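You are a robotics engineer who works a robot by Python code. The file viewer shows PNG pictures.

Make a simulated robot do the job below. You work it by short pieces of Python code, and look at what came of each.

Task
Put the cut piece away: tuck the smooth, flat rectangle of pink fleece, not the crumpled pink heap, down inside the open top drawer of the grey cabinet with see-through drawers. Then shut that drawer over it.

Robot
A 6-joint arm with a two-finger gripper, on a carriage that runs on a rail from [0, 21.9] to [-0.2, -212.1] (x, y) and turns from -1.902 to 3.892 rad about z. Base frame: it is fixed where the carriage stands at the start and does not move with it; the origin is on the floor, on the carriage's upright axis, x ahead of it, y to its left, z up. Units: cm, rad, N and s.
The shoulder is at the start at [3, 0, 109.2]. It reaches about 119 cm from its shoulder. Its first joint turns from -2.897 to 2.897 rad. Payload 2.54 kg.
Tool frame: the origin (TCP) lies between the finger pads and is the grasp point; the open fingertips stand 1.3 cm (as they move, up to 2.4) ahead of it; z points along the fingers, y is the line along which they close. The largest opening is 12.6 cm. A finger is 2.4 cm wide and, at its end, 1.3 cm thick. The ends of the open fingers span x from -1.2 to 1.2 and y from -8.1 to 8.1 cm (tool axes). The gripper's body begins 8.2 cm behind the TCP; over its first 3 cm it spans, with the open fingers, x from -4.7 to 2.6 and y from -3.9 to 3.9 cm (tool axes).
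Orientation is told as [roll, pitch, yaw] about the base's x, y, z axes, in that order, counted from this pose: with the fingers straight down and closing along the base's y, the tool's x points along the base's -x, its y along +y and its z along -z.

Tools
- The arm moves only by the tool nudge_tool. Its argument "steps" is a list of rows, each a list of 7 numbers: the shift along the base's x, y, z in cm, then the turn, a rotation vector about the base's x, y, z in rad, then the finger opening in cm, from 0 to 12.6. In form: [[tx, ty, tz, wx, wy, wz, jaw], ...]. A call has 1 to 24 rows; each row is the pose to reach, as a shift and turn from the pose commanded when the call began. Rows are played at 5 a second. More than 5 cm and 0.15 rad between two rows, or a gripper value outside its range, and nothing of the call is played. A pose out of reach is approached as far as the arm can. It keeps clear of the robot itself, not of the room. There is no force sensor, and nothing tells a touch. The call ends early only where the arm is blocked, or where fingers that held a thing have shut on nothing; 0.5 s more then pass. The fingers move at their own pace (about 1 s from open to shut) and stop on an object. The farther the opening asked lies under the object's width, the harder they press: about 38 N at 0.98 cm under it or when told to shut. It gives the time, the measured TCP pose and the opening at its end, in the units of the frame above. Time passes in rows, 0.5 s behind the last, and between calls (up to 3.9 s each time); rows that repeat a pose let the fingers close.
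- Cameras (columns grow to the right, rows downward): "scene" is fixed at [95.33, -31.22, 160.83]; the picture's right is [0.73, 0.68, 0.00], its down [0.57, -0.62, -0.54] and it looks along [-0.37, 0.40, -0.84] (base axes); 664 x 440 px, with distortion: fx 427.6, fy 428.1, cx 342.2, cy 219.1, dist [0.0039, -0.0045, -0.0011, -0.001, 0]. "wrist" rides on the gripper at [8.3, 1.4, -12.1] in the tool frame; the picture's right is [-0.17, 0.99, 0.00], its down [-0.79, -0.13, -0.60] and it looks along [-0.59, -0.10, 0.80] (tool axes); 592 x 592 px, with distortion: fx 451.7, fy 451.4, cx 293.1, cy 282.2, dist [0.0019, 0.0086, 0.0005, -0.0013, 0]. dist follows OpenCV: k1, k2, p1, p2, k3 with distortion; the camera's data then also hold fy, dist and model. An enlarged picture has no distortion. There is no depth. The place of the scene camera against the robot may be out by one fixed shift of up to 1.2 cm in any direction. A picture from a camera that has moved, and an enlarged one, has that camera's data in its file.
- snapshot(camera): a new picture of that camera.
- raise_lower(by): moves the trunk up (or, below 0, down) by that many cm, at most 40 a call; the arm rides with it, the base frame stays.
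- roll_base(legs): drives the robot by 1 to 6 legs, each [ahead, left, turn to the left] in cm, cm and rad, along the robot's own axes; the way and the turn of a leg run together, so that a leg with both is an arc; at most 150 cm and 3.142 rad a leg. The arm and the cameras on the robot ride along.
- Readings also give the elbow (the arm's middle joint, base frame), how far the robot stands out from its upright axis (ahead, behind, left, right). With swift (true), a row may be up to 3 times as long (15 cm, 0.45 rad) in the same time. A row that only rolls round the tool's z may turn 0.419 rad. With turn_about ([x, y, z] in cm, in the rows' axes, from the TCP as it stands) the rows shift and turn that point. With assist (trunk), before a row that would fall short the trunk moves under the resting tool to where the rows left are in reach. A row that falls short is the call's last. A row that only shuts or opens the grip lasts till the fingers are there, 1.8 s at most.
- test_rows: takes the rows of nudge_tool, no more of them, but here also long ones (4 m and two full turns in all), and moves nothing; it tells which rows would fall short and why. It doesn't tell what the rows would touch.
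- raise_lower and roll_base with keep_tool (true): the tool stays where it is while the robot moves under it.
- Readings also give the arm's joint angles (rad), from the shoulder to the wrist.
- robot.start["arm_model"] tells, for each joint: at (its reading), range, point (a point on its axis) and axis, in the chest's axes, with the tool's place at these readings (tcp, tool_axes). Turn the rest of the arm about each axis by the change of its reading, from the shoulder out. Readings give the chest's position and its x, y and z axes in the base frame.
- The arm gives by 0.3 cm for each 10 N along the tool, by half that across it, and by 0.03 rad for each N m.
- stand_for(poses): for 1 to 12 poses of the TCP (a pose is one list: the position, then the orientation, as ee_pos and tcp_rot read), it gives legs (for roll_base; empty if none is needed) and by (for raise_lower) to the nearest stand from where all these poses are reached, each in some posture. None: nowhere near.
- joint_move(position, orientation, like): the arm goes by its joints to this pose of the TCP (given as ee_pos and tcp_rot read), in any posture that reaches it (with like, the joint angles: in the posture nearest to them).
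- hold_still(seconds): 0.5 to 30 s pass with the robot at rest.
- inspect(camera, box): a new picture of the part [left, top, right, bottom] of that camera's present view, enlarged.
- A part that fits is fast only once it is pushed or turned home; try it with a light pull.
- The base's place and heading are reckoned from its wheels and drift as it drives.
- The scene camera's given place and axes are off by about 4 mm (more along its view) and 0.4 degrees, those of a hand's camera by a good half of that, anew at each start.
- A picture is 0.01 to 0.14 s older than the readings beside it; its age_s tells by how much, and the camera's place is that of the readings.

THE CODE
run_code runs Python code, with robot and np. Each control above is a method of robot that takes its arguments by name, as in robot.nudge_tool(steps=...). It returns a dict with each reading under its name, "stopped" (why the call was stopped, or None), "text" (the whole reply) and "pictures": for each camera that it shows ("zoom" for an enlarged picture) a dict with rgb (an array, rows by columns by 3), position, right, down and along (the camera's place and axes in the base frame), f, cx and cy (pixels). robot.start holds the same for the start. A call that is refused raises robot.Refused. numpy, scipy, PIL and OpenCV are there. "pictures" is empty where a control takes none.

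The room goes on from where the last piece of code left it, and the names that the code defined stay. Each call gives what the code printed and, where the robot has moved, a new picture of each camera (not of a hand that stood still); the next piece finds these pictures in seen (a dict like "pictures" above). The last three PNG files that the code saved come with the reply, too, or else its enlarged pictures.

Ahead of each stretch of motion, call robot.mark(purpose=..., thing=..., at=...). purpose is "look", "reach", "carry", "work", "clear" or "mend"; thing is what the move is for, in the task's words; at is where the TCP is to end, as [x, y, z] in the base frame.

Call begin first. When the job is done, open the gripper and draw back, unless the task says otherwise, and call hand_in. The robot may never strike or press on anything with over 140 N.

Request:
begin()

```text
The code runs in /workdir/runs/start0.
clock: 0.0
ee_pos: [48.25, 30.13, 103.67]
tcp_rot: [-0.001, 0.0, 0.0]
finger_gap: 12.49
joint angles: [-0.586, 0.264, 0.0, 2.224, 0.0, 1.571, 0.586]
elbow: [12.77, 6.36, 152.31]
trunk travel left (down, up): [-31.2, 17.8]
robot x, y, heading: [0.06, -0.07, -0.0]
stands out: [53.6, 23.8, 44.9, 235.1]
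chest position: [-0.08, -0.01, 109.09]
chest axes: [[1.0, 0.0, 0.0], [0.0, 1.0, 0.0], [0.0, 0.0, 1.0]]
at 0 s; pictures: scene, wrist
```

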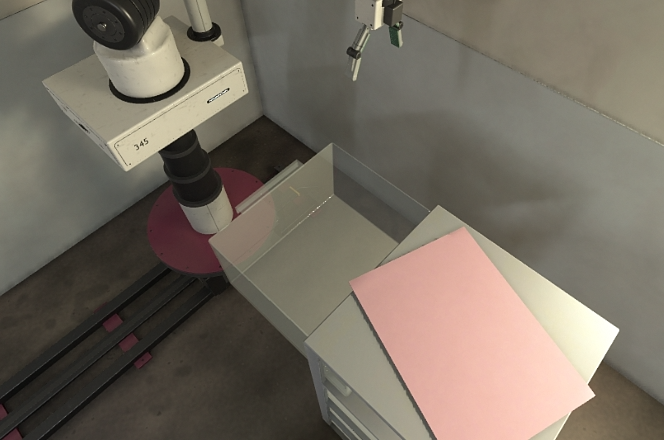

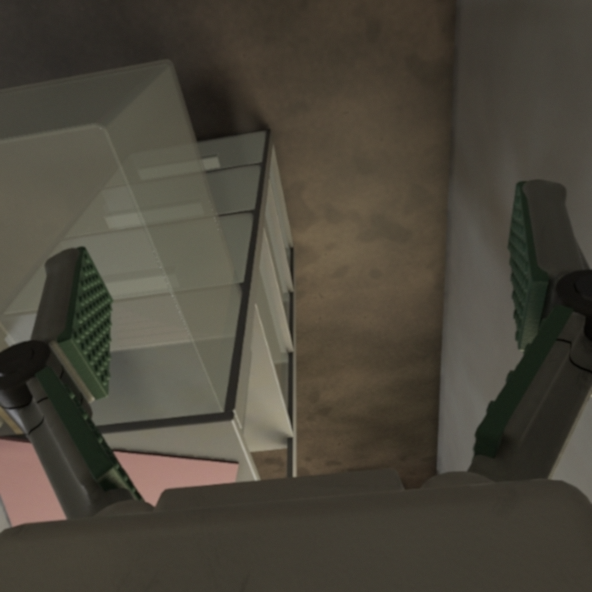

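```python
s=robot.start
for k,v in s.items():
    if k not in('pictures',): print(k,v)
for c,p in s['pictures'].items():
    print(c,{k:v for k,v in p.items() if k!='rgb'})
from PIL import Image
Image.fromarray(s['pictures']['scene']['rgb']).resize((1992,1320),Image.LANCZOS).save('a.png')
Image.fromarray(s['pictures']['wrist']['rgb']).resize((1184,1184),Image.LANCZOS).save('b.png')
```

```text
stopped None
text clock: 0.0
ee_pos: [48.25, 30.13, 103.67]
tcp_rot: [-0.001, 0.0, 0.0]
finger_gap: 12.49
joint angles: [-0.586, 0.264, 0.0, 2.224, 0.0, 1.571, 0.586]
elbow: [12.77, 6.36, 152.31]
trunk travel left (down, up): [-31.2, 17.8]
robot x, y, heading: [0.06, -0.07, -0.0]
stands out: [53.6, 23.8, 44.9, 235.1]
chest position: [-0.08, -0.01, 109.09]
chest axes: [[1.0, 0.0, 0.0], [0.0, 1.0, 0.0], [0.0, 0.0, 1.0]]
clock 0.0
ee_pos [48.25, 30.13, 103.67]
tcp_rot [-0.001, 0.0, 0.0]
finger_gap 12.49
joint angles [-0.586, 0.264, 0.0, 2.224, 0.0, 1.571, 0.586]
elbow [12.77, 6.36, 152.31]
trunk travel left (down, up) [-31.2, 17.8]
robot x, y, heading [0.06, -0.07, -0.0]
stands out [53.6, 23.8, 44.9, 235.1]
chest position [-0.08, -0.01, 109.09]
chest axes [[1.0, 0.0, 0.0], [0.0, 1.0, 0.0], [0.0, 0.0, 1.0]]
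arm_model {'at': [-0.58591, 0.2632, 0.0, 2.22425, 0.0, 1.5708, 0.58573], 'range': [[-2.86234, 2.86234], [-0.90757, 1.46608], [0.0, 0.0], [0.48869, 2.9147], [-2.86234, 2.86234], [-2.00713, 2.00713], [-3.00197, 3.00197]], 'point': [[3.0, 0.0, -17.8], [3.0, 0.0, 0.0], [5.91, 1.93, 12.95], [12.69, 6.43, 43.18], [40.01, 24.55, 18.08], [48.34, 30.08, 18.08], [48.34, 30.08, 11.58]], 'axis': [[0.0, 0.0, -1.0], [0.0, 0.0, 0.0], [0.0, 0.0, 0.0], [0.0, 0.0, 0.0], [0.8333, 0.5529, 0.0], [-0.5529, 0.8333, -0.0001], [0.0001, -0.0001, -1.0]], 'slides': [False, False, False, False, False, False, False], 'tcp': [48.34, 30.08, -5.49], 'tool_axes': [[-1.0, -0.0001, -0.0001], [-0.0001, 1.0, -0.0001], [0.0001, -0.0001, -1.0]]}
scene {'position': array([ 95.33, -31.22, 160.83]), 'right': array([0.7324, 0.6808, 0.    ]), 'down': array([ 0.5733, -0.6167, -0.5395]), 'along': array([-0.3673,  0.3951, -0.842 ]), 'f': 427.6, 'cx': 342.2, 'cy': 219.1, 'fy': 428.1, 'dist': array([ 0.0039, -0.0045, -0.0011, -0.001 ,  0.    ]), 'model': 'radial', 'age_s': 0.026}
wrist {'position': array([ 40.02,  31.42, 115.8 ]), 'right': array([ 1.663e-01,  9.861e-01, -4.000e-04]), 'down': array([ 0.7915, -0.1332,  0.5966]), 'along': array([ 0.5882, -0.0996, -0.8025]), 'f': 451.7, 'cx': 293.1, 'cy': 282.2, 'fy': 451.4, 'dist': array([ 0.0019,  0.0086,  0.0005, -0.0013,  0.    ]), 'model': 'radial', 'age_s': 0.016}
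at 0 s; pictures: a.png, b.png
```

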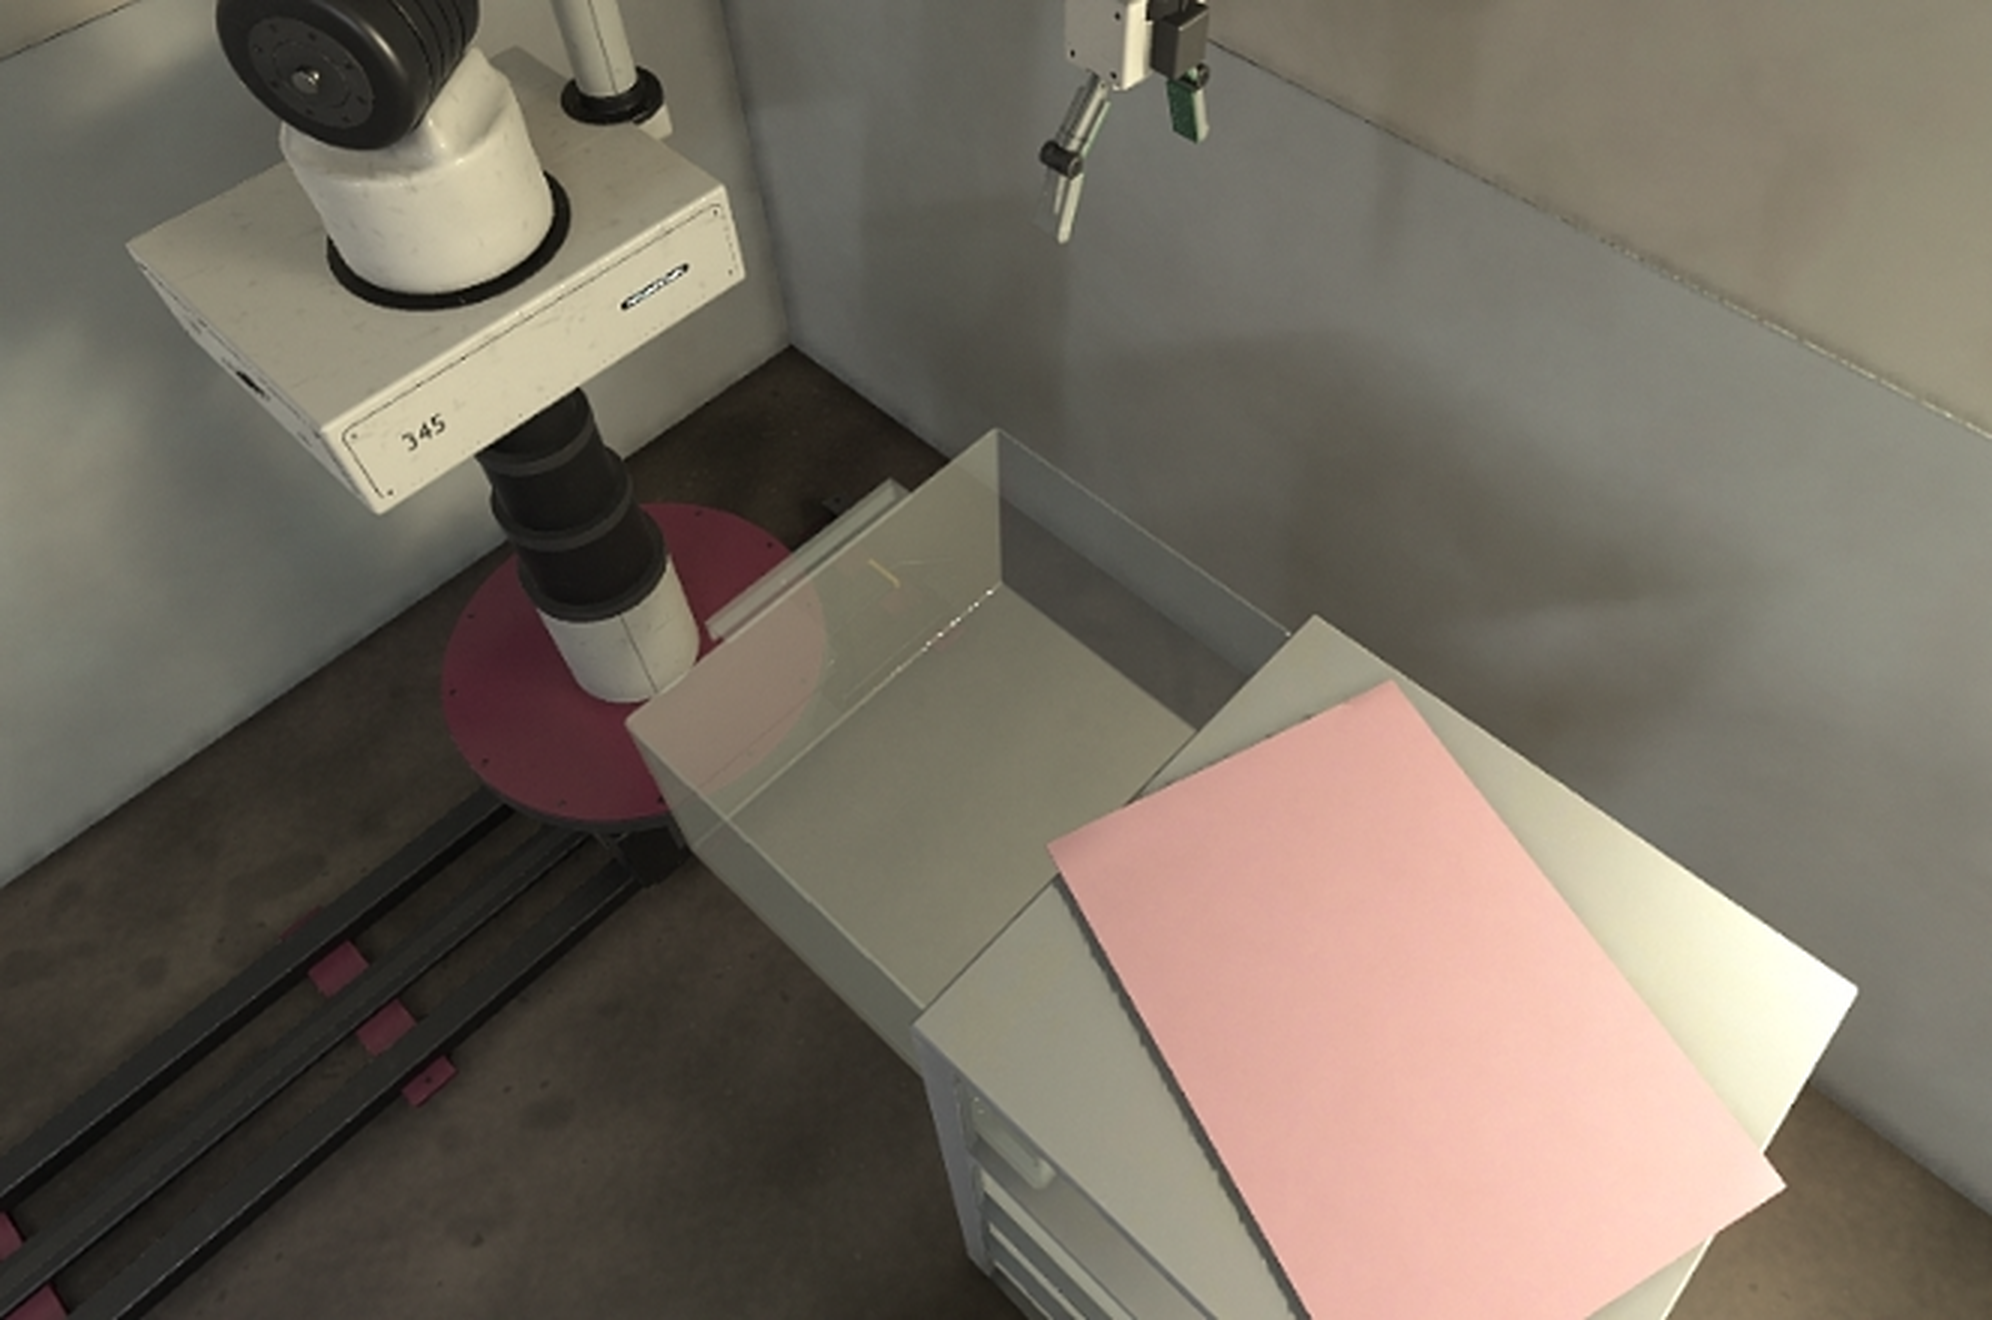

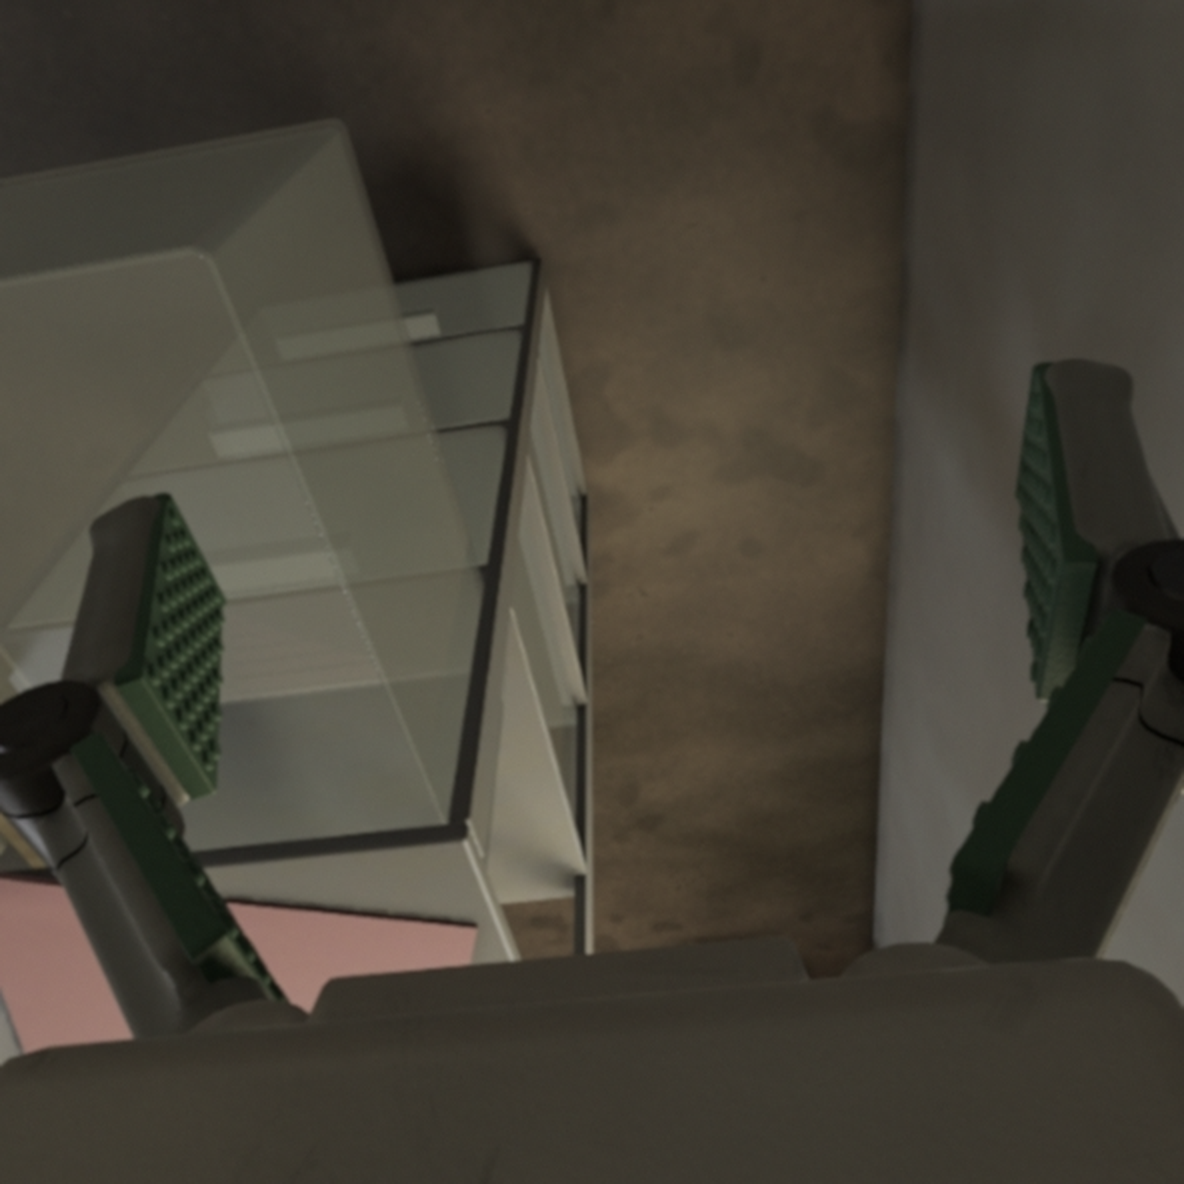

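```python
import cv2
def ray(p,u,v):
    K=np.array([[p['f'],0,p['cx']],[0,p.get('fy',p['f']),p['cy']],[0,0,1]])
    d=np.array(p['dist']) if 'dist' in p and p['dist'] is not None else np.zeros(5)
    x,y=cv2.undistortPoints(np.array([[[u,v]]],float),K,d)[0,0]
    r=np.array(p['right'])*x+np.array(p['down'])*y+np.array(p['along'])
    return np.array(p['position'],float),r/np.linalg.norm(r)
def onz(p,u,v,z):
    o,r=ray(p,u,v); return o+r*(z-o[2])/r[2]
def tri(*obs):
    A=np.zeros((3,3));b=np.zeros(3);R=[]
    for p,u,v in obs:
        o,r=ray(p,u,v);M=np.eye(3)-np.outer(r,r);A+=M;b+=M@o;R.append((o,M))
    x=np.linalg.solve(A,b)
    return x.round(2),[round(float(np.linalg.norm(M@(x-o))),2) for o,M in R]
def proj(p,X):
    d=np.array(X,float)-p['position']
    c=np.array([d@p['right'],d@p['down'],d@p['along']])
    K=np.array([[p['f'],0,p['cx']],[0,p.get('fy',p['f']),p['cy']],[0,0,1]])
    dd=np.array(p['dist']) if 'dist' in p and p['dist'] is not None else np.zeros(5)
    return cv2.projectPoints(c[None],np.zeros(3),np.zeros(3),K,dd)[0][0,0]
S0=s['pictures']['scene'];W0=s['pictures']['wrist']
f3=lambda a:(a+.5)/3-.5
f2=lambda a:(a+.5)/2-.5
for n,a,b in [('cab',(1316,616),(466,838)),('cloth',(1393,681),(476,926)),('drawtop',(997,429),(208,250)),('drawbot',(1002,585),(340,120))]:
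    print(n,tri((S0,f3(a[0]),f3(a[1])),(W0,f2(b[0]),f2(b[1]))))
z1=robot.inspect(camera='scene',box=[190,120,410,300])['pictures']['zoom']
z2=robot.inspect(camera='scene',box=[290,190,490,360])['pictures']['zoom']
z3=robot.inspect(camera='scene',box=[480,290,664,440])['pictures']['zoom']
print({k:(v if k!='rgb' else v.shape) for k,v in z1.items()})
```

```text
cab (array([75.84, 19.19, 87.99]), [0.17, 0.17])
cloth (array([82.77, 18.08, 88.42]), [0.13, 0.13])
drawtop (array([46.92, 17.71, 86.39]), [0.24, 0.24])
drawbot (array([46.92, 17.59, 65.94]), [0.11, 0.11])
{'position': array([ 95.33, -31.22, 160.83]), 'right': array([0.7324, 0.6808, 0.    ]), 'down': array([ 0.5733, -0.6167, -0.5395]), 'along': array([-0.3673,  0.3951, -0.842 ]), 'f': 1047.7, 'cx': 435.0, 'cy': 242.3, 'age_s': 0.026, 'rgb': (441, 664, 3)}
at 0 s; pictures: 002_zoom.png, 003_zoom.png, 004_zoom.png
```

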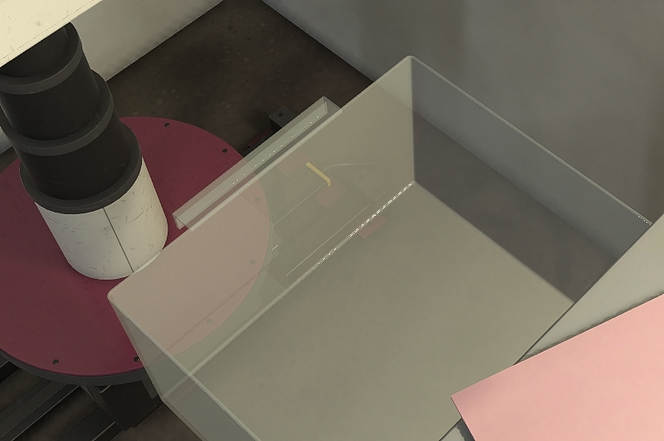

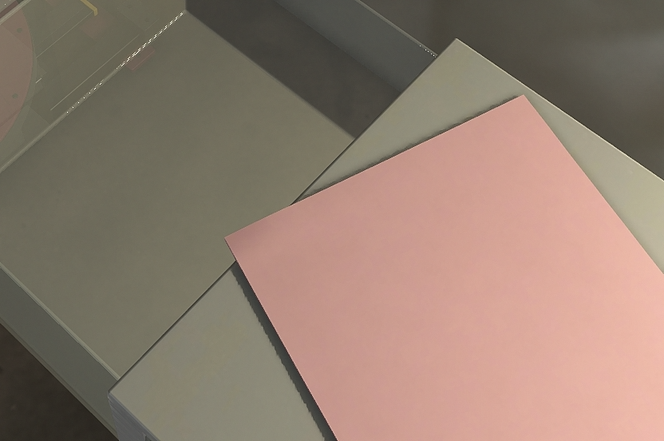

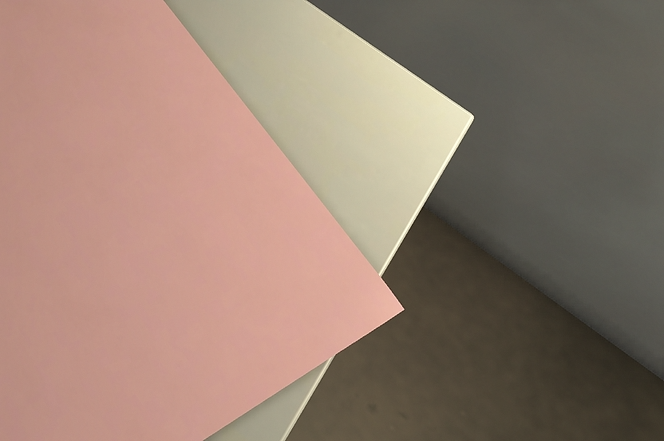

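```python
def S(u,v,z): return onz(S0,f3(u),f3(v),z).round(2)
for n,a in [('cabFL',(1316,616)),('cabFR',(915,1025)),('cabBL',(1859,990)),('cabB',(1667,1319)),('cabR',(1218,1319))]: print(n,S(*a,88))
for n,a in [('FL',(1393,681)),('FR',(1047,848)),('BL',(1786,1186)),('B',(1585,1319)),('R',(1312,1319))]: print(n,S(*a,88.5))
for n,a in [('dFL',(997,429)),('dFR',(626,720)),('dL',(1290,635)),('dR',(925,1010))]: print(n,S(*a,86.4))
for z in (84,82,80,78):
  print(z,[S(*a,z) for a in [(893,480),(707,622),(908,492),(718,640)]])
z4=robot.inspect(camera='scene',box=[225,145,325,225])['pictures']['zoom']
z5=robot.inspect(camera='scene',box=[330,250,410,320])['pictures']['zoom']
z6=robot.inspect(camera='wrist',box=[0,280,300,580])['pictures']['zoom']
```

```text
cabFL [75.77 19.01 88.  ]
cabFR [ 75.75 -19.58  88.  ]
cabBL [114.38  19.03  88.  ]
cabB [114.46  -4.1   88.  ]
cabR [ 97.74 -19.6   88.  ]
FL [82.73 17.89 88.5 ]
FR [74.03 -6.56 88.5 ]
BL [115.91   5.78  88.5 ]
B [111.29  -7.09  88.5 ]
R [101.19 -16.45  88.5 ]
dFL [46.72 17.58 86.4 ]
dFR [ 46.56 -18.14  86.4 ]
dL [74.96 17.57 86.4 ]
dR [ 75.12 -18.31  86.4 ]
84 [array([42.89,  9.77, 84.  ]), array([42.71, -8.69, 84.  ]), array([44.62,  9.72, 84.  ]), array([44.5 , -9.15, 84.  ])]
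82 [array([41.53, 10.83, 82.  ]), array([41.34, -8.1 , 82.  ]), array([43.3 , 10.79, 82.  ]), array([43.18, -8.57, 82.  ])]
80 [array([40.16, 11.9 , 80.  ]), array([39.97, -7.51, 80.  ]), array([41.98, 11.85, 80.  ]), array([41.85, -8.  , 80.  ])]
78 [array([38.8 , 12.97, 78.  ]), array([38.6 , -6.93, 78.  ]), array([40.66, 12.92, 78.  ]), array([40.53, -7.42, 78.  ])]
at 0 s; pictures: 005_zoom.png, 006_zoom.png, 007_zoom.png
```

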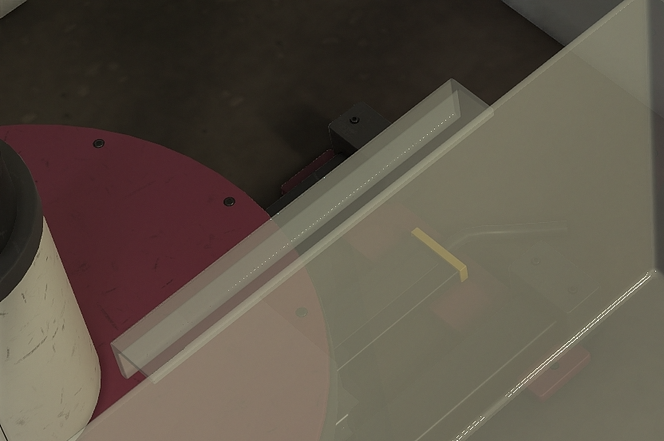

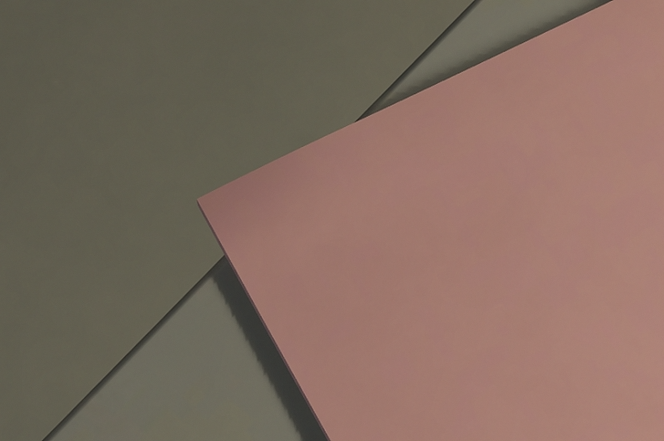

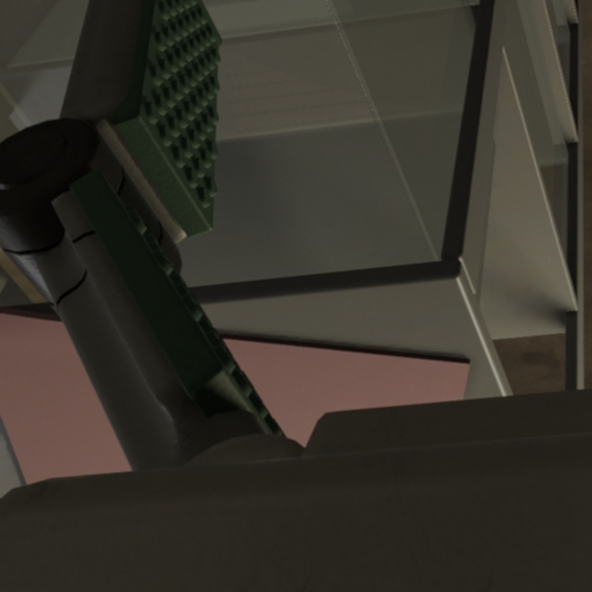

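```python
z7=robot.inspect(camera='scene',box=[320,0,440,90])['pictures']['zoom']
p0=np.array(s['ee_pos'])
for x in (95,93,91,89,87):
    y=-0.4+(95-x)*0.364
    d=np.array([x,y,100])-p0; d2=np.array([x,y,90])-p0; d3=np.array([x-5,y,112])-p0
    r=robot.test_rows(steps=[[*d,0,0,1.22,8],[*d2,0,0,1.22,8],[*d3,0,0,1.22,8]])
    print(x,r['text'])
print(robot.stand_for(poses=[[95,-0.4,90,0,0,1.22],[61,0,115,0,0,1.57],[61,0,75,0,0,1.57]])['text'])
```

```text
95 every row is in reach
93 every row is in reach
91 every row is in reach
89 every row is in reach
87 every row is in reach
legs: None
by: None
at 0 s; pictures: scene, wrist, 008_zoom.png
```

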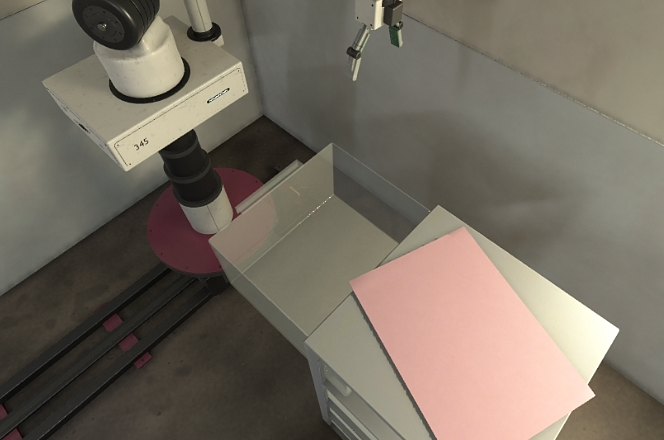

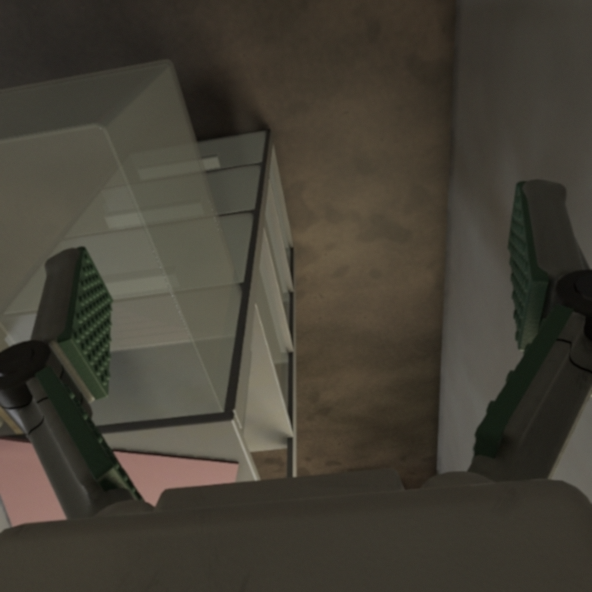

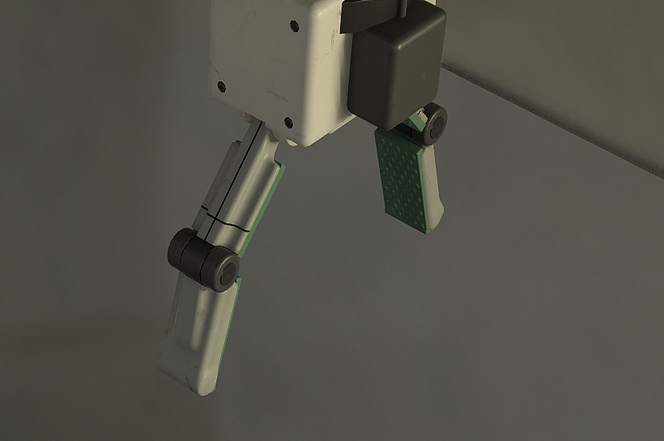

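```python
def T(*poses):
    rows=[[*(np.array(p[:3])-p0),*p[3:6],8] for p in poses]
    return robot.test_rows(steps=rows)['text']
print(T([95,-.4,100,0,0,1.22],[95,-.4,90,0,0,1.22],[90,0,112,0,0,1.4],[61,0,114,0,0,1.57],[61,0,90,0,0,1.57],[61,0,80,0,0,1.57],[61,0,72,0,0,1.57],[54,0,72,0,0,1.57]))
print(T([61,0,100,0,0,1.57],[38,0,95,0,0,1.57],[38,0,82,0,0,1.57],[72,0,82,0,0,1.57]))
print(T([97,-.4,100,0,0,1.22],[97,-.4,90,0,0,1.22],[99,-.4,90,0,0,1.22],[101,-.4,90,0,0,1.22]))
def onx(p,u,v,x):
    o,r=ray(p,u,v); return o+r*(x-o[0])/r[0]
for n,a in [('distal joint R',(228,274)),('tip R',(211,393)),('padtop R',(241,279)),('prox R',(270,131)),('distal L',(436,125)),('tip L',(427,234)),('padtop L',(420,148))]:
    print(n,(onx(z7,*a,48.25+1.25)-p0).round(2))
for n,a in [('tipR',(168,494)),('padtopR',(142,680)),('jointR',(35,725)),('tipL',(1034,366)),('padtopL',(1065,563)),('jointL',(1182,575))]:
    print(n,(onx(W0,f2(a[0]),f2(a[1]),48.25-1.2)-p0).round(2))
for n,a in [('tipR',(225,598)),('padtopR',(215,792)),('tipL',(1017,492))]:
    print(n,(onx(W0,f2(a[0]),f2(a[1]),48.25+1.2)-p0).round(2))
```

```text
would fall short: row 8 (row 8: joint 3 at its end (1 is at the shoulder); short by 4.2 cm and 0.0 rad; the last pose is in reach with the trunk moved by -5.0 cm; with assist the robot looks for a place from which the rows are in reach)
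would fall short: row 3, 4 (row 3: joint 3 at its end (1 is at the shoulder); short by 4.9 cm and 0.0 rad; another posture of the arm reaches the last pose; with assist the robot looks for a place from which the rows are in reach)
would fall short: row 4 (row 4: joint 2 at its end (1 is at the shoulder); short by 2.3 cm and 0.0 rad; no clear posture reaches the last pose from here; it does with the tool turned by [-0.175, -0.489, 0.0] rad about the base axes; with assist the robot looks for a place from which the rows are in reach)
distal joint R [ 1.25 -7.34  4.75]
tip R [ 1.25 -8.13 -0.52]
padtop R [ 1.25 -6.54  4.08]
prox R [ 1.25 -5.22  9.84]
distal L [1.25 5.64 4.91]
tip L [ 1.25  6.01 -0.46]
padtop L [1.25 4.69 4.32]
tipR [-1.2  -7.24 -1.16]
padtopR [-1.2  -5.66  3.72]
jointR [-1.2  -6.81  4.31]
tipL [-1.2   7.22 -1.11]
padtopL [-1.2   5.7   3.75]
jointL [-1.2   6.75  4.21]
tipR [ 1.2  -7.25 -1.24]
padtopR [ 1.2  -5.76  3.56]
tipL [ 1.2   7.25 -1.17]
at 0 s; pictures: scene, wrist
```

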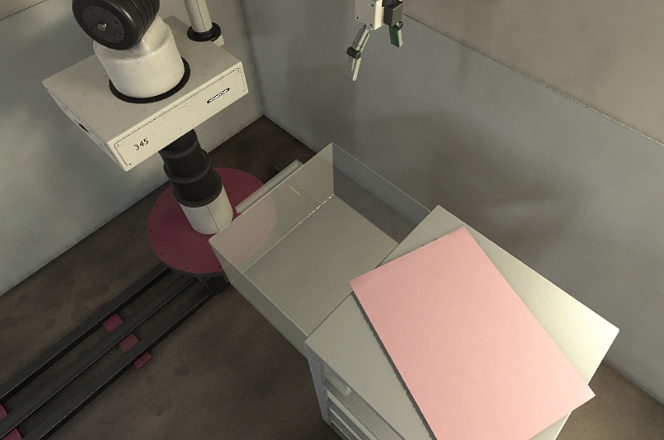

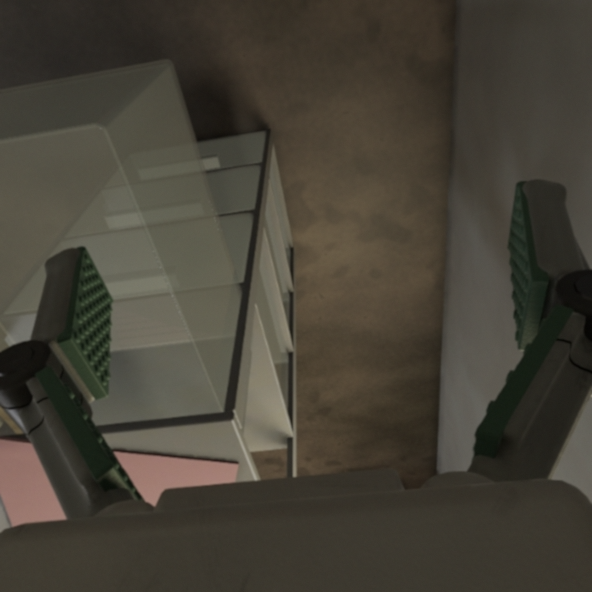

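```python
from scipy.spatial.transform import Rotation as Rot
from scipy.interpolate import PchipInterpolator
cmd=dict(p=np.array([48.28,30.08,103.65]),yaw=0.0,jaw=12.6)
def plan(way,step=4.0,rstep=0.13,n=None):
    # way: list of [x,y,z,yaw,jaw]; smooth path with eased ends
    P=np.array([[*cmd['p'],cmd['yaw'],cmd['jaw']]]+[list(w) for w in way],float)
    d=np.maximum(np.linalg.norm(np.diff(P[:,:3],axis=0),axis=1)/step,np.abs(np.diff(P[:,3]))/rstep)+1e-6
    t=np.r_[0,np.cumsum(d)]; f=PchipInterpolator(t,P,axis=0)
    N=n or max(1,int(np.ceil(t[-1]+1)))
    while True:
        w=np.ones(N)
        if N>=4: w[0]=w[-1]=.5
        Q=f(np.r_[0,np.cumsum(w)]/w.sum()*t[-1])
        if np.linalg.norm(np.diff(Q[:,:3],axis=0),axis=1).max()<4.9 and np.abs(np.diff(Q[:,3])).max()<0.147: break
        N+=1
    Q=Q[1:]
    return Q,[[*map(float,q[:3]-cmd['p']),0,0,float(q[3]-cmd['yaw']),float(np.clip(q[4],0,12.6))] for q in Q]
def go(way,**k):
    Q,rows=plan(way,**k)
    t=robot.test_rows(steps=rows)['text']
    if 'every row' not in t: print('NOT RUN',t); return None
    r=robot.nudge_tool(steps=rows)
    cmd.update(p=Q[-1,:3].copy(),yaw=Q[-1,3],jaw=Q[-1,4])
    print(len(rows),'rows',r['stopped']);print(r['text']);return r
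robot.mark(purpose='reach',thing='flat rectangle of pink fleece',at=[94.3,-0.2,96])
r=go([[78,9,102,0.85,9.5],[94.3,-0.2,96,1.22,8]])
```

```text
16 rows None
clock: 3.8
ee_pos: [94.44, -0.41, 96.12]
tcp_rot: [0.001, 0.001, 1.217]
finger_gap: 8.0
joint angles: [0.005, 1.15, 0.0, 1.759, 0.002, 1.571, -1.222]
elbow: [43.56, -0.07, 127.7]
joints allow a turn about the tool's z of: [4.189, -1.745]
trunk travel left (down, up): [-31.2, 17.8]
robot x, y, heading: [0.06, -0.07, -0.0]
stands out: [100.3, 23.8, 44.9, 235.1]
chest position: [-0.09, -0.01, 109.09]
chest axes: [[1.0, 0.0, 0.0001], [0.0, 1.0, 0.0], [-0.0001, 0.0, 1.0]]
at 4 s; pictures: scene, wrist
```

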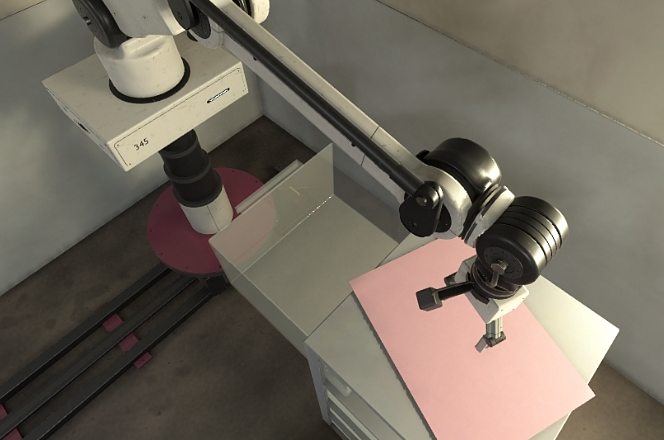

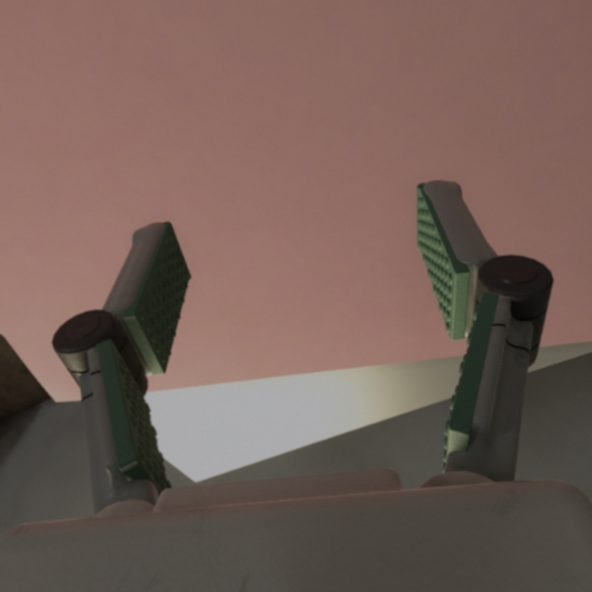

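```python
W1=seen['wrist'];S1=seen['scene'];p1=np.array(r['ee_pos'])
print('cabBL',tri((S0,f3(1859),f3(990)),(W1,197,481)))
print('clothBL',tri((S0,f3(1786),f3(1186)),(W1,54,402)))
for z in (87,87.5,88,88.5,89):
    print(z,'edge W0',onz(W0,f2(470),f2(836),z).round(2),onz(W0,f2(520),f2(958),z).round(2),'W1',[onz(W1,*a,z).round(2) for a in [(197,481),(440,401),(590,353)]])
    a=onz(W1,54,402,z);b=onz(W1,590,341,z);c=onz(W0,f2(476),f2(926),z)
    u=(b-a)/np.linalg.norm(b-a);print('   cloth corner off line',np.cross(u,c-a)[2].round(2))
# finger tips in tool frame
R1=Rot.from_euler('xyz',r['tcp_rot']).as_matrix()@np.diag([-1,1,-1])
def ontool(p,u,v,x,R,t):
    o,d=ray(p,u,v);o=R.T@(o-t);d=R.T@d
    return (o+d*(x-o[0])/d[0]).round(2)
for a,x in [((170,222),1.2),((190,275),-1.2),((417,186),1.2),((134,317),1.2),((455,275),1.2)]: print(ontool(W1,*a,x,R1,p1))
za=robot.inspect(camera='wrist',box=[20,330,260,510])['pictures']['zoom']
zb=robot.inspect(camera='scene',box=[420,270,560,370])['pictures']['zoom']
```

```text
cabBL (array([114.24,  18.67,  88.51]), [0.0, 0.0])
clothBL (array([115.73,   5.41,  89.14]), [0.04, 0.04])
87 edge W0 [77.17 19.1  87.  ] [88.81 19.22 87.  ] W1 [array([116.1 ,  20.69,  87.  ]), array([94.09, 20.81, 87.  ]), array([83.8 , 20.96, 87.  ])]
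   cloth corner off line 1.65
87.5 edge W0 [76.52 19.32 87.5 ] [87.96 19.44 87.5 ] W1 [array([115.48,  20.02,  87.5 ]), array([93.99, 20.14, 87.5 ]), array([83.95, 20.29, 87.5 ])]
   cloth corner off line 1.14
88 edge W0 [75.88 19.53 88.  ] [87.12 19.65 88.  ] W1 [array([114.87,  19.35,  88.  ]), array([93.9 , 19.47, 88.  ]), array([84.1 , 19.61, 88.  ])]
   cloth corner off line 0.63
88.5 edge W0 [75.23 19.74 88.5 ] [86.27 19.86 88.5 ] W1 [array([114.26,  18.69,  88.5 ]), array([93.8 , 18.79, 88.5 ]), array([84.25, 18.94, 88.5 ])]
   cloth corner off line 0.12
89 edge W0 [74.59 19.96 89.  ] [85.42 20.07 89.  ] W1 [array([113.65,  18.02,  89.  ]), array([93.71, 18.12, 89.  ]), array([84.39, 18.26, 89.  ])]
   cloth corner off line -0.39
[ 1.2  -4.17  2.23]
[-1.2  -4.18  2.23]
[1.2  4.61 2.12]
[ 1.2  -3.98 -2.99]
[ 1.2   4.44 -3.  ]
at 4 s; pictures: 023_zoom.png, 024_zoom.png
```

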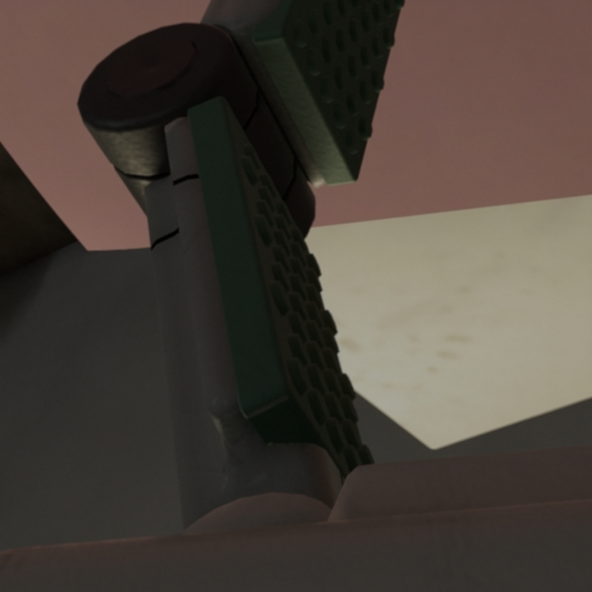

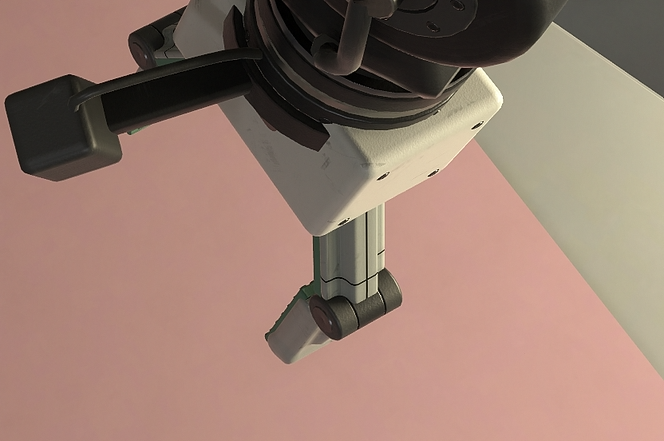

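```python
robot.mark(purpose='reach',thing='flat rectangle of pink fleece',at=[94.3,-0.2,90.4])
r=go([[94.3,-0.2,90.35,1.22,8]],step=1.6)
```

```text
5 rows None
clock: 5.4
ee_pos: [94.28, -0.35, 90.48]
tcp_rot: [-0.001, -0.001, 1.217]
finger_gap: 7.72
joint angles: [0.003, 1.197, 0.0, 1.854, 0.0, 1.569, -1.22]
elbow: [44.71, 0.22, 125.06]
joints allow a turn about the tool's z of: [4.189, -1.745]
trunk travel left (down, up): [-31.2, 17.8]
robot x, y, heading: [0.06, -0.07, -0.0]
stands out: [100.2, 23.8, 44.9, 235.1]
chest position: [-0.1, -0.01, 109.09]
chest axes: [[1.0, 0.0, 0.0002], [0.0, 1.0, 0.0], [-0.0002, 0.0, 1.0]]
at 5 s; pictures: scene, wrist
```

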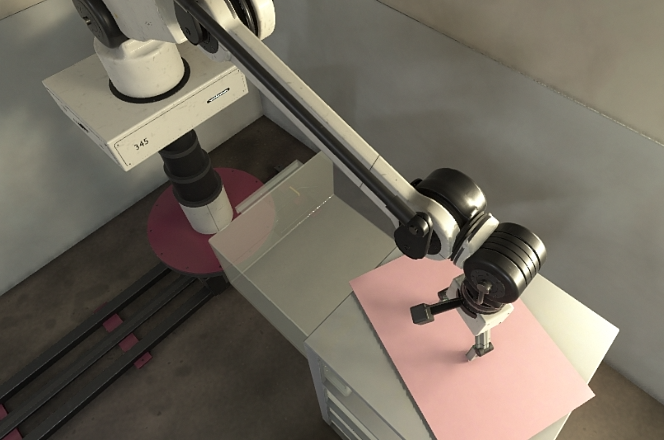

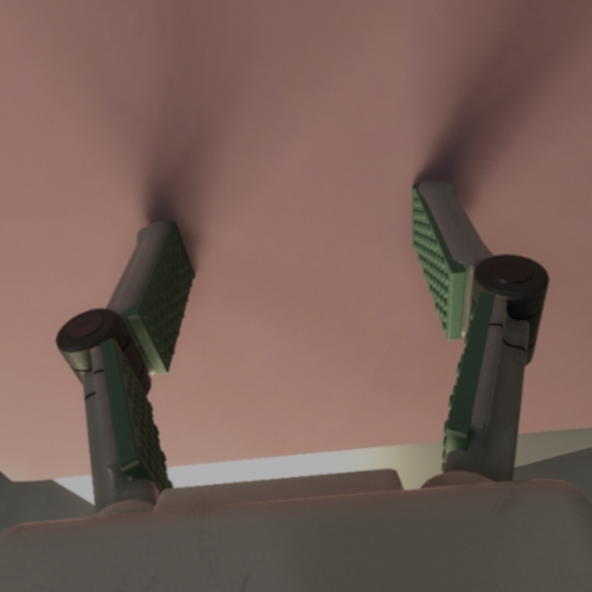

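```python
W2=seen['wrist']
za=robot.inspect(camera='wrist',box=[110,170,240,300])['pictures']['zoom']
zb=robot.inspect(camera='scene',box=[435,320,525,380])['pictures']['zoom']
for z in (88,88.3,88.6,88.9):
    a=onz(W1,150,391,z);b=onz(W1,590,341,z);u=(b-a)/np.linalg.norm(b-a)
    print(z,[np.cross(u,onz(W2,*c,z)-a)[2].round(2) for c in [(170,465),(440,441),(590,428)]])
```

```text
88 [np.float64(-0.14), np.float64(-0.36), np.float64(-0.46)]
88.3 [np.float64(-0.01), np.float64(-0.22), np.float64(-0.32)]
88.6 [np.float64(0.12), np.float64(-0.09), np.float64(-0.18)]
88.9 [np.float64(0.26), np.float64(0.05), np.float64(-0.04)]
at 5 s; pictures: 028_zoom.png, 029_zoom.png
```

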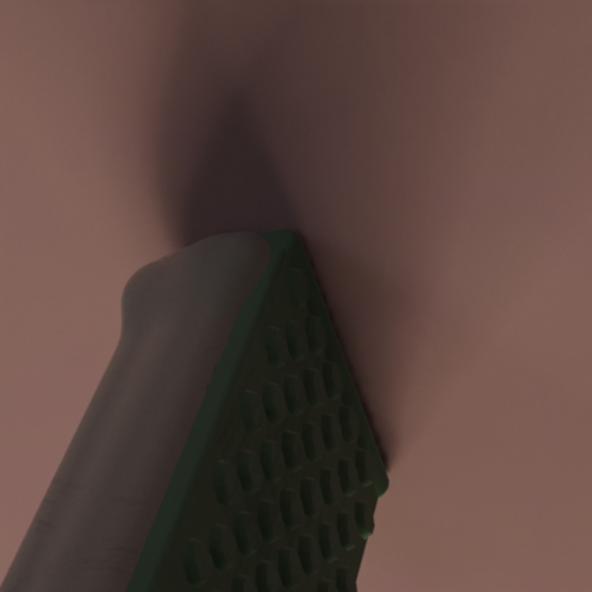

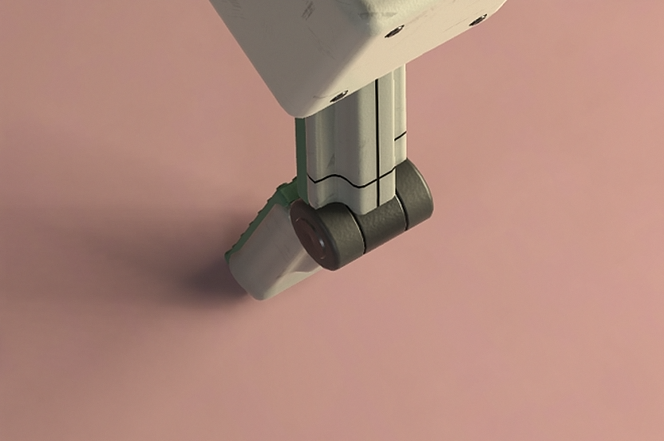

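```python
robot.mark(purpose='reach',thing='flat rectangle of pink fleece',at=[94.3,-0.2,90.2])
rows=[[0,0,-0.15,0,0,0,6.5],[0,0,-0.15,0,0,0,5],[0,0,-0.15,0,0,0,3.5],[0,0,-0.2,0,0,0,2],[0,0,-0.25,0,0,0,0],[0,0,-0.25,0,0,0,0],[0,0,-0.25,0,0,0,0]]
r=robot.nudge_tool(steps=rows);cmd['p']=cmd['p']+[0,0,-0.25];cmd['jaw']=0
print(r['stopped'],r['text'])
```

```text
None clock: 9.3
ee_pos: [94.28, -0.29, 90.41]
tcp_rot: [0.001, 0.002, 1.217]
finger_gap: 0.32
joint angles: [0.002, 1.201, 0.0, 1.848, -0.002, 1.573, -1.218]
elbow: [44.71, -0.2, 124.96]
joints allow a turn about the tool's z of: [4.189, -1.745]
trunk travel left (down, up): [-31.2, 17.8]
robot x, y, heading: [0.06, -0.07, -0.0]
stands out: [98.9, 23.8, 44.9, 235.1]
chest position: [-0.12, 0.0, 109.09]
chest axes: [[1.0, 0.0001, 0.0005], [-0.0001, 1.0, 0.0], [-0.0005, 0.0, 1.0]]
at 9 s; pictures: scene, wrist
```

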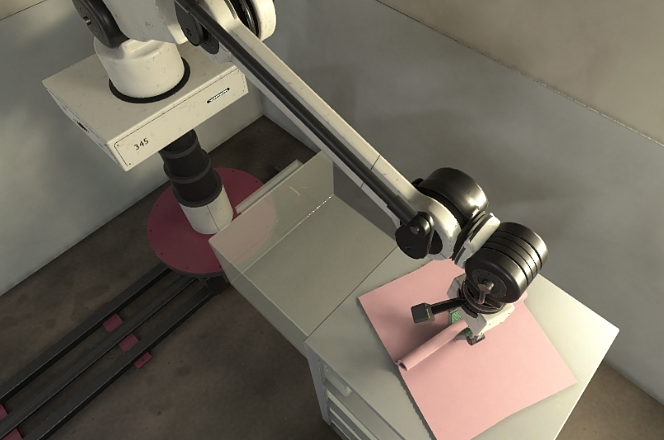

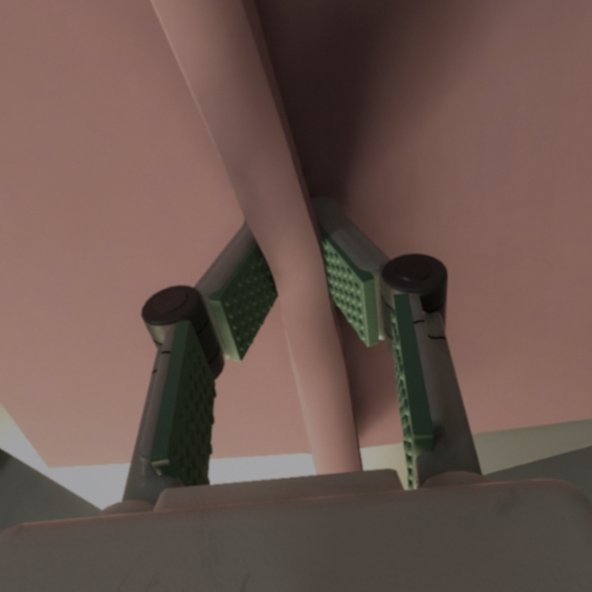

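```python
robot.mark(purpose='carry',thing='flat rectangle of pink fleece',at=[61.5,-0.1,108])
r=go([[93.5,-0.2,99,1.22,0],[85,-0.1,108.5,1.33,0],[72,-0.1,109.5,1.5,0],[61.5,-0.1,108,1.571,0]],step=3.0)
```

```text
17 rows None
clock: 13.7
ee_pos: [61.63, 0.16, 108.1]
tcp_rot: [0.002, 0.003, 1.567]
finger_gap: 0.27
joint angles: [-0.003, 0.29, 0.0, 2.087, -0.003, 1.573, -1.564]
elbow: [15.8, -0.16, 152.05]
joints allow a turn about the tool's z of: [4.538, -1.396]
trunk travel left (down, up): [-31.2, 17.8]
robot x, y, heading: [0.06, -0.07, -0.0]
stands out: [65.6, 23.8, 44.9, 235.1]
chest position: [-0.07, -0.01, 109.09]
chest axes: [[1.0, 0.0, -0.0002], [0.0, 1.0, 0.0], [0.0002, 0.0, 1.0]]
at 14 s; pictures: scene, wrist
```

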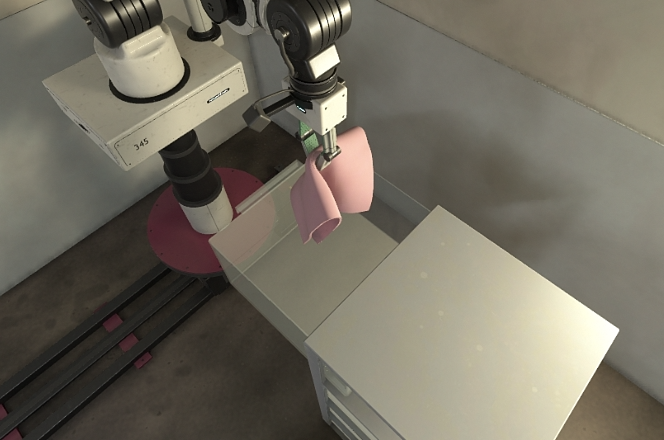

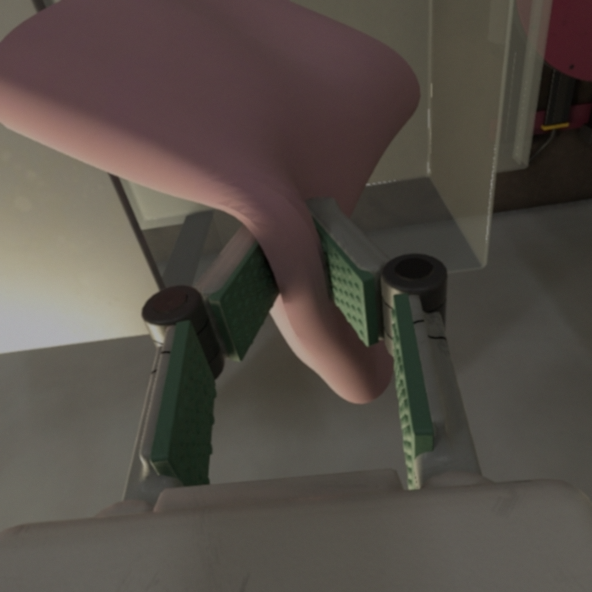

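```python
W3=seen['wrist'];S3=seen['scene']
print('ridge +y',tri((S3,361,128),(W3,362,402)))
print('drawer FL top',tri((W0,f2(208),f2(250)),(W3,486,266)), 'bottom',tri((W0,f2(340),f2(120)),(W3,428,177)))
print('handle end',tri((S0,f3(893),f3(480)),(W3,529,167)))
print('cab edge',onz(W3,115,180,88),onz(W3,160,285,88))
za=robot.inspect(camera='scene',box=[240,110,440,260])['pictures']['zoom']
zb=robot.inspect(camera='wrist',box=[360,0,592,280])['pictures']['zoom']
```

```text
ridge +y (array([ 59.96,  11.83, 104.61]), [0.05, 0.05])
drawer FL top (array([46.97, 17.86, 86.48]), [0.12, 0.12]) bottom (array([47.09, 17.81, 66.26]), [0.15, 0.15])
handle end (array([43.66,  9.26, 85.13]), [0.09, 0.09])
cab edge [75.94557113  3.61855634 88.        ] [76.00883626 13.73722202 88.        ]
at 16 s; pictures: 035_zoom.png, 036_zoom.png
```

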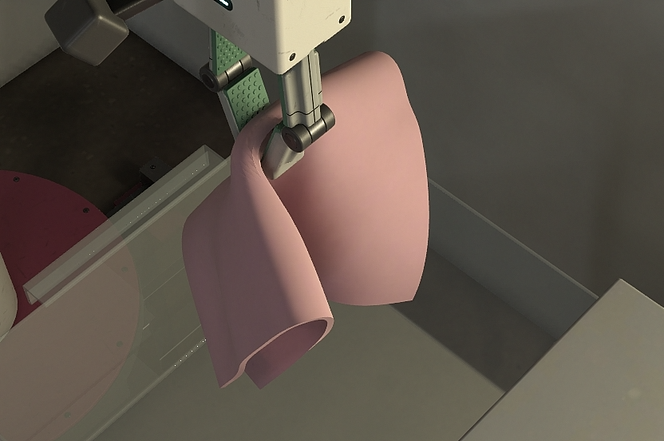

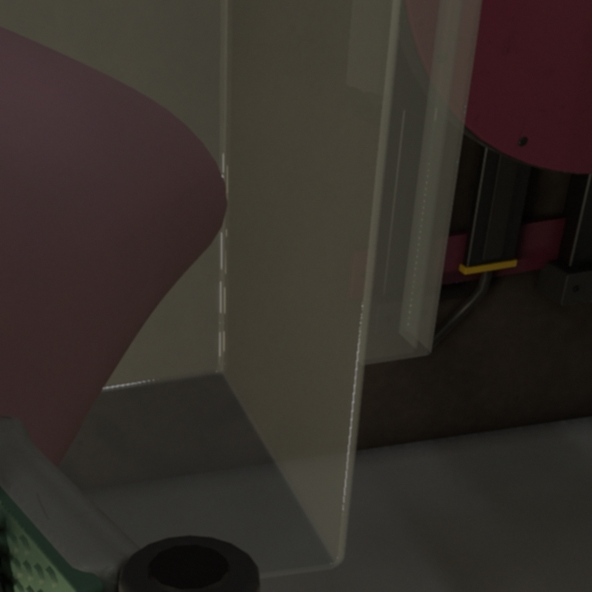

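```python
a=tri((S3,341,218),(W3,-8,85));b=tri((S3,291,192),(W3,418,90));print(a,b)
assert a[0][0]<74 and b[0][0]>49
robot.mark(purpose='carry',thing='flat rectangle of pink fleece',at=[59,0,74.5])
r=robot.raise_lower(by=-12);print(r['stopped'],r['text'])
cmd['p']=cmd['p']+[0,0,r['chest position'][2]-109.09]
if r['stopped'] is None:
    r=go([[61,0,85,1.571,0],[59,0,74.5,1.571,0]],step=2.5)
```

```text
(array([ 70.57,  -5.62, 104.93]), [0.62, 0.62]) (array([53.99, -0.86, 92.59]), [0.58, 0.58])
None clock: 17.8
ee_pos: [61.6, 0.05, 96.12]
tcp_rot: [0.002, 0.003, 1.567]
finger_gap: 0.27
joint angles: [-0.003, 0.29, 0.0, 2.086, -0.003, 1.573, -1.564]
elbow: [15.83, -0.22, 140.03]
trunk travel left (down, up): [-19.2, 29.8]
robot x, y, heading: [0.06, -0.07, -0.0]
stands out: [65.6, 23.8, 44.9, 235.1]
chest position: [0.07, -0.04, 97.23]
chest axes: [[1.0, 0.0, -0.0001], [0.0, 1.0, 0.0], [0.0001, 0.0, 1.0]]
10 rows None
clock: 20.5
ee_pos: [59.21, 0.19, 74.48]
tcp_rot: [0.002, 0.003, 1.567]
finger_gap: 0.27
joint angles: [-0.005, 0.611, 0.0, 2.618, -0.003, 1.573, -1.562]
elbow: [28.53, 0.02, 133.63]
joints allow a turn about the tool's z of: [4.538, -1.396]
trunk travel left (down, up): [-19.2, 29.8]
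robot x, y, heading: [0.06, -0.07, -0.0]
stands out: [63.2, 23.8, 44.9, 235.1]
chest position: [0.07, -0.04, 97.22]
chest axes: [[1.0, 0.0, 0.0001], [0.0, 1.0, 0.0], [-0.0001, 0.0, 1.0]]
at 20 s; pictures: scene, wrist
```

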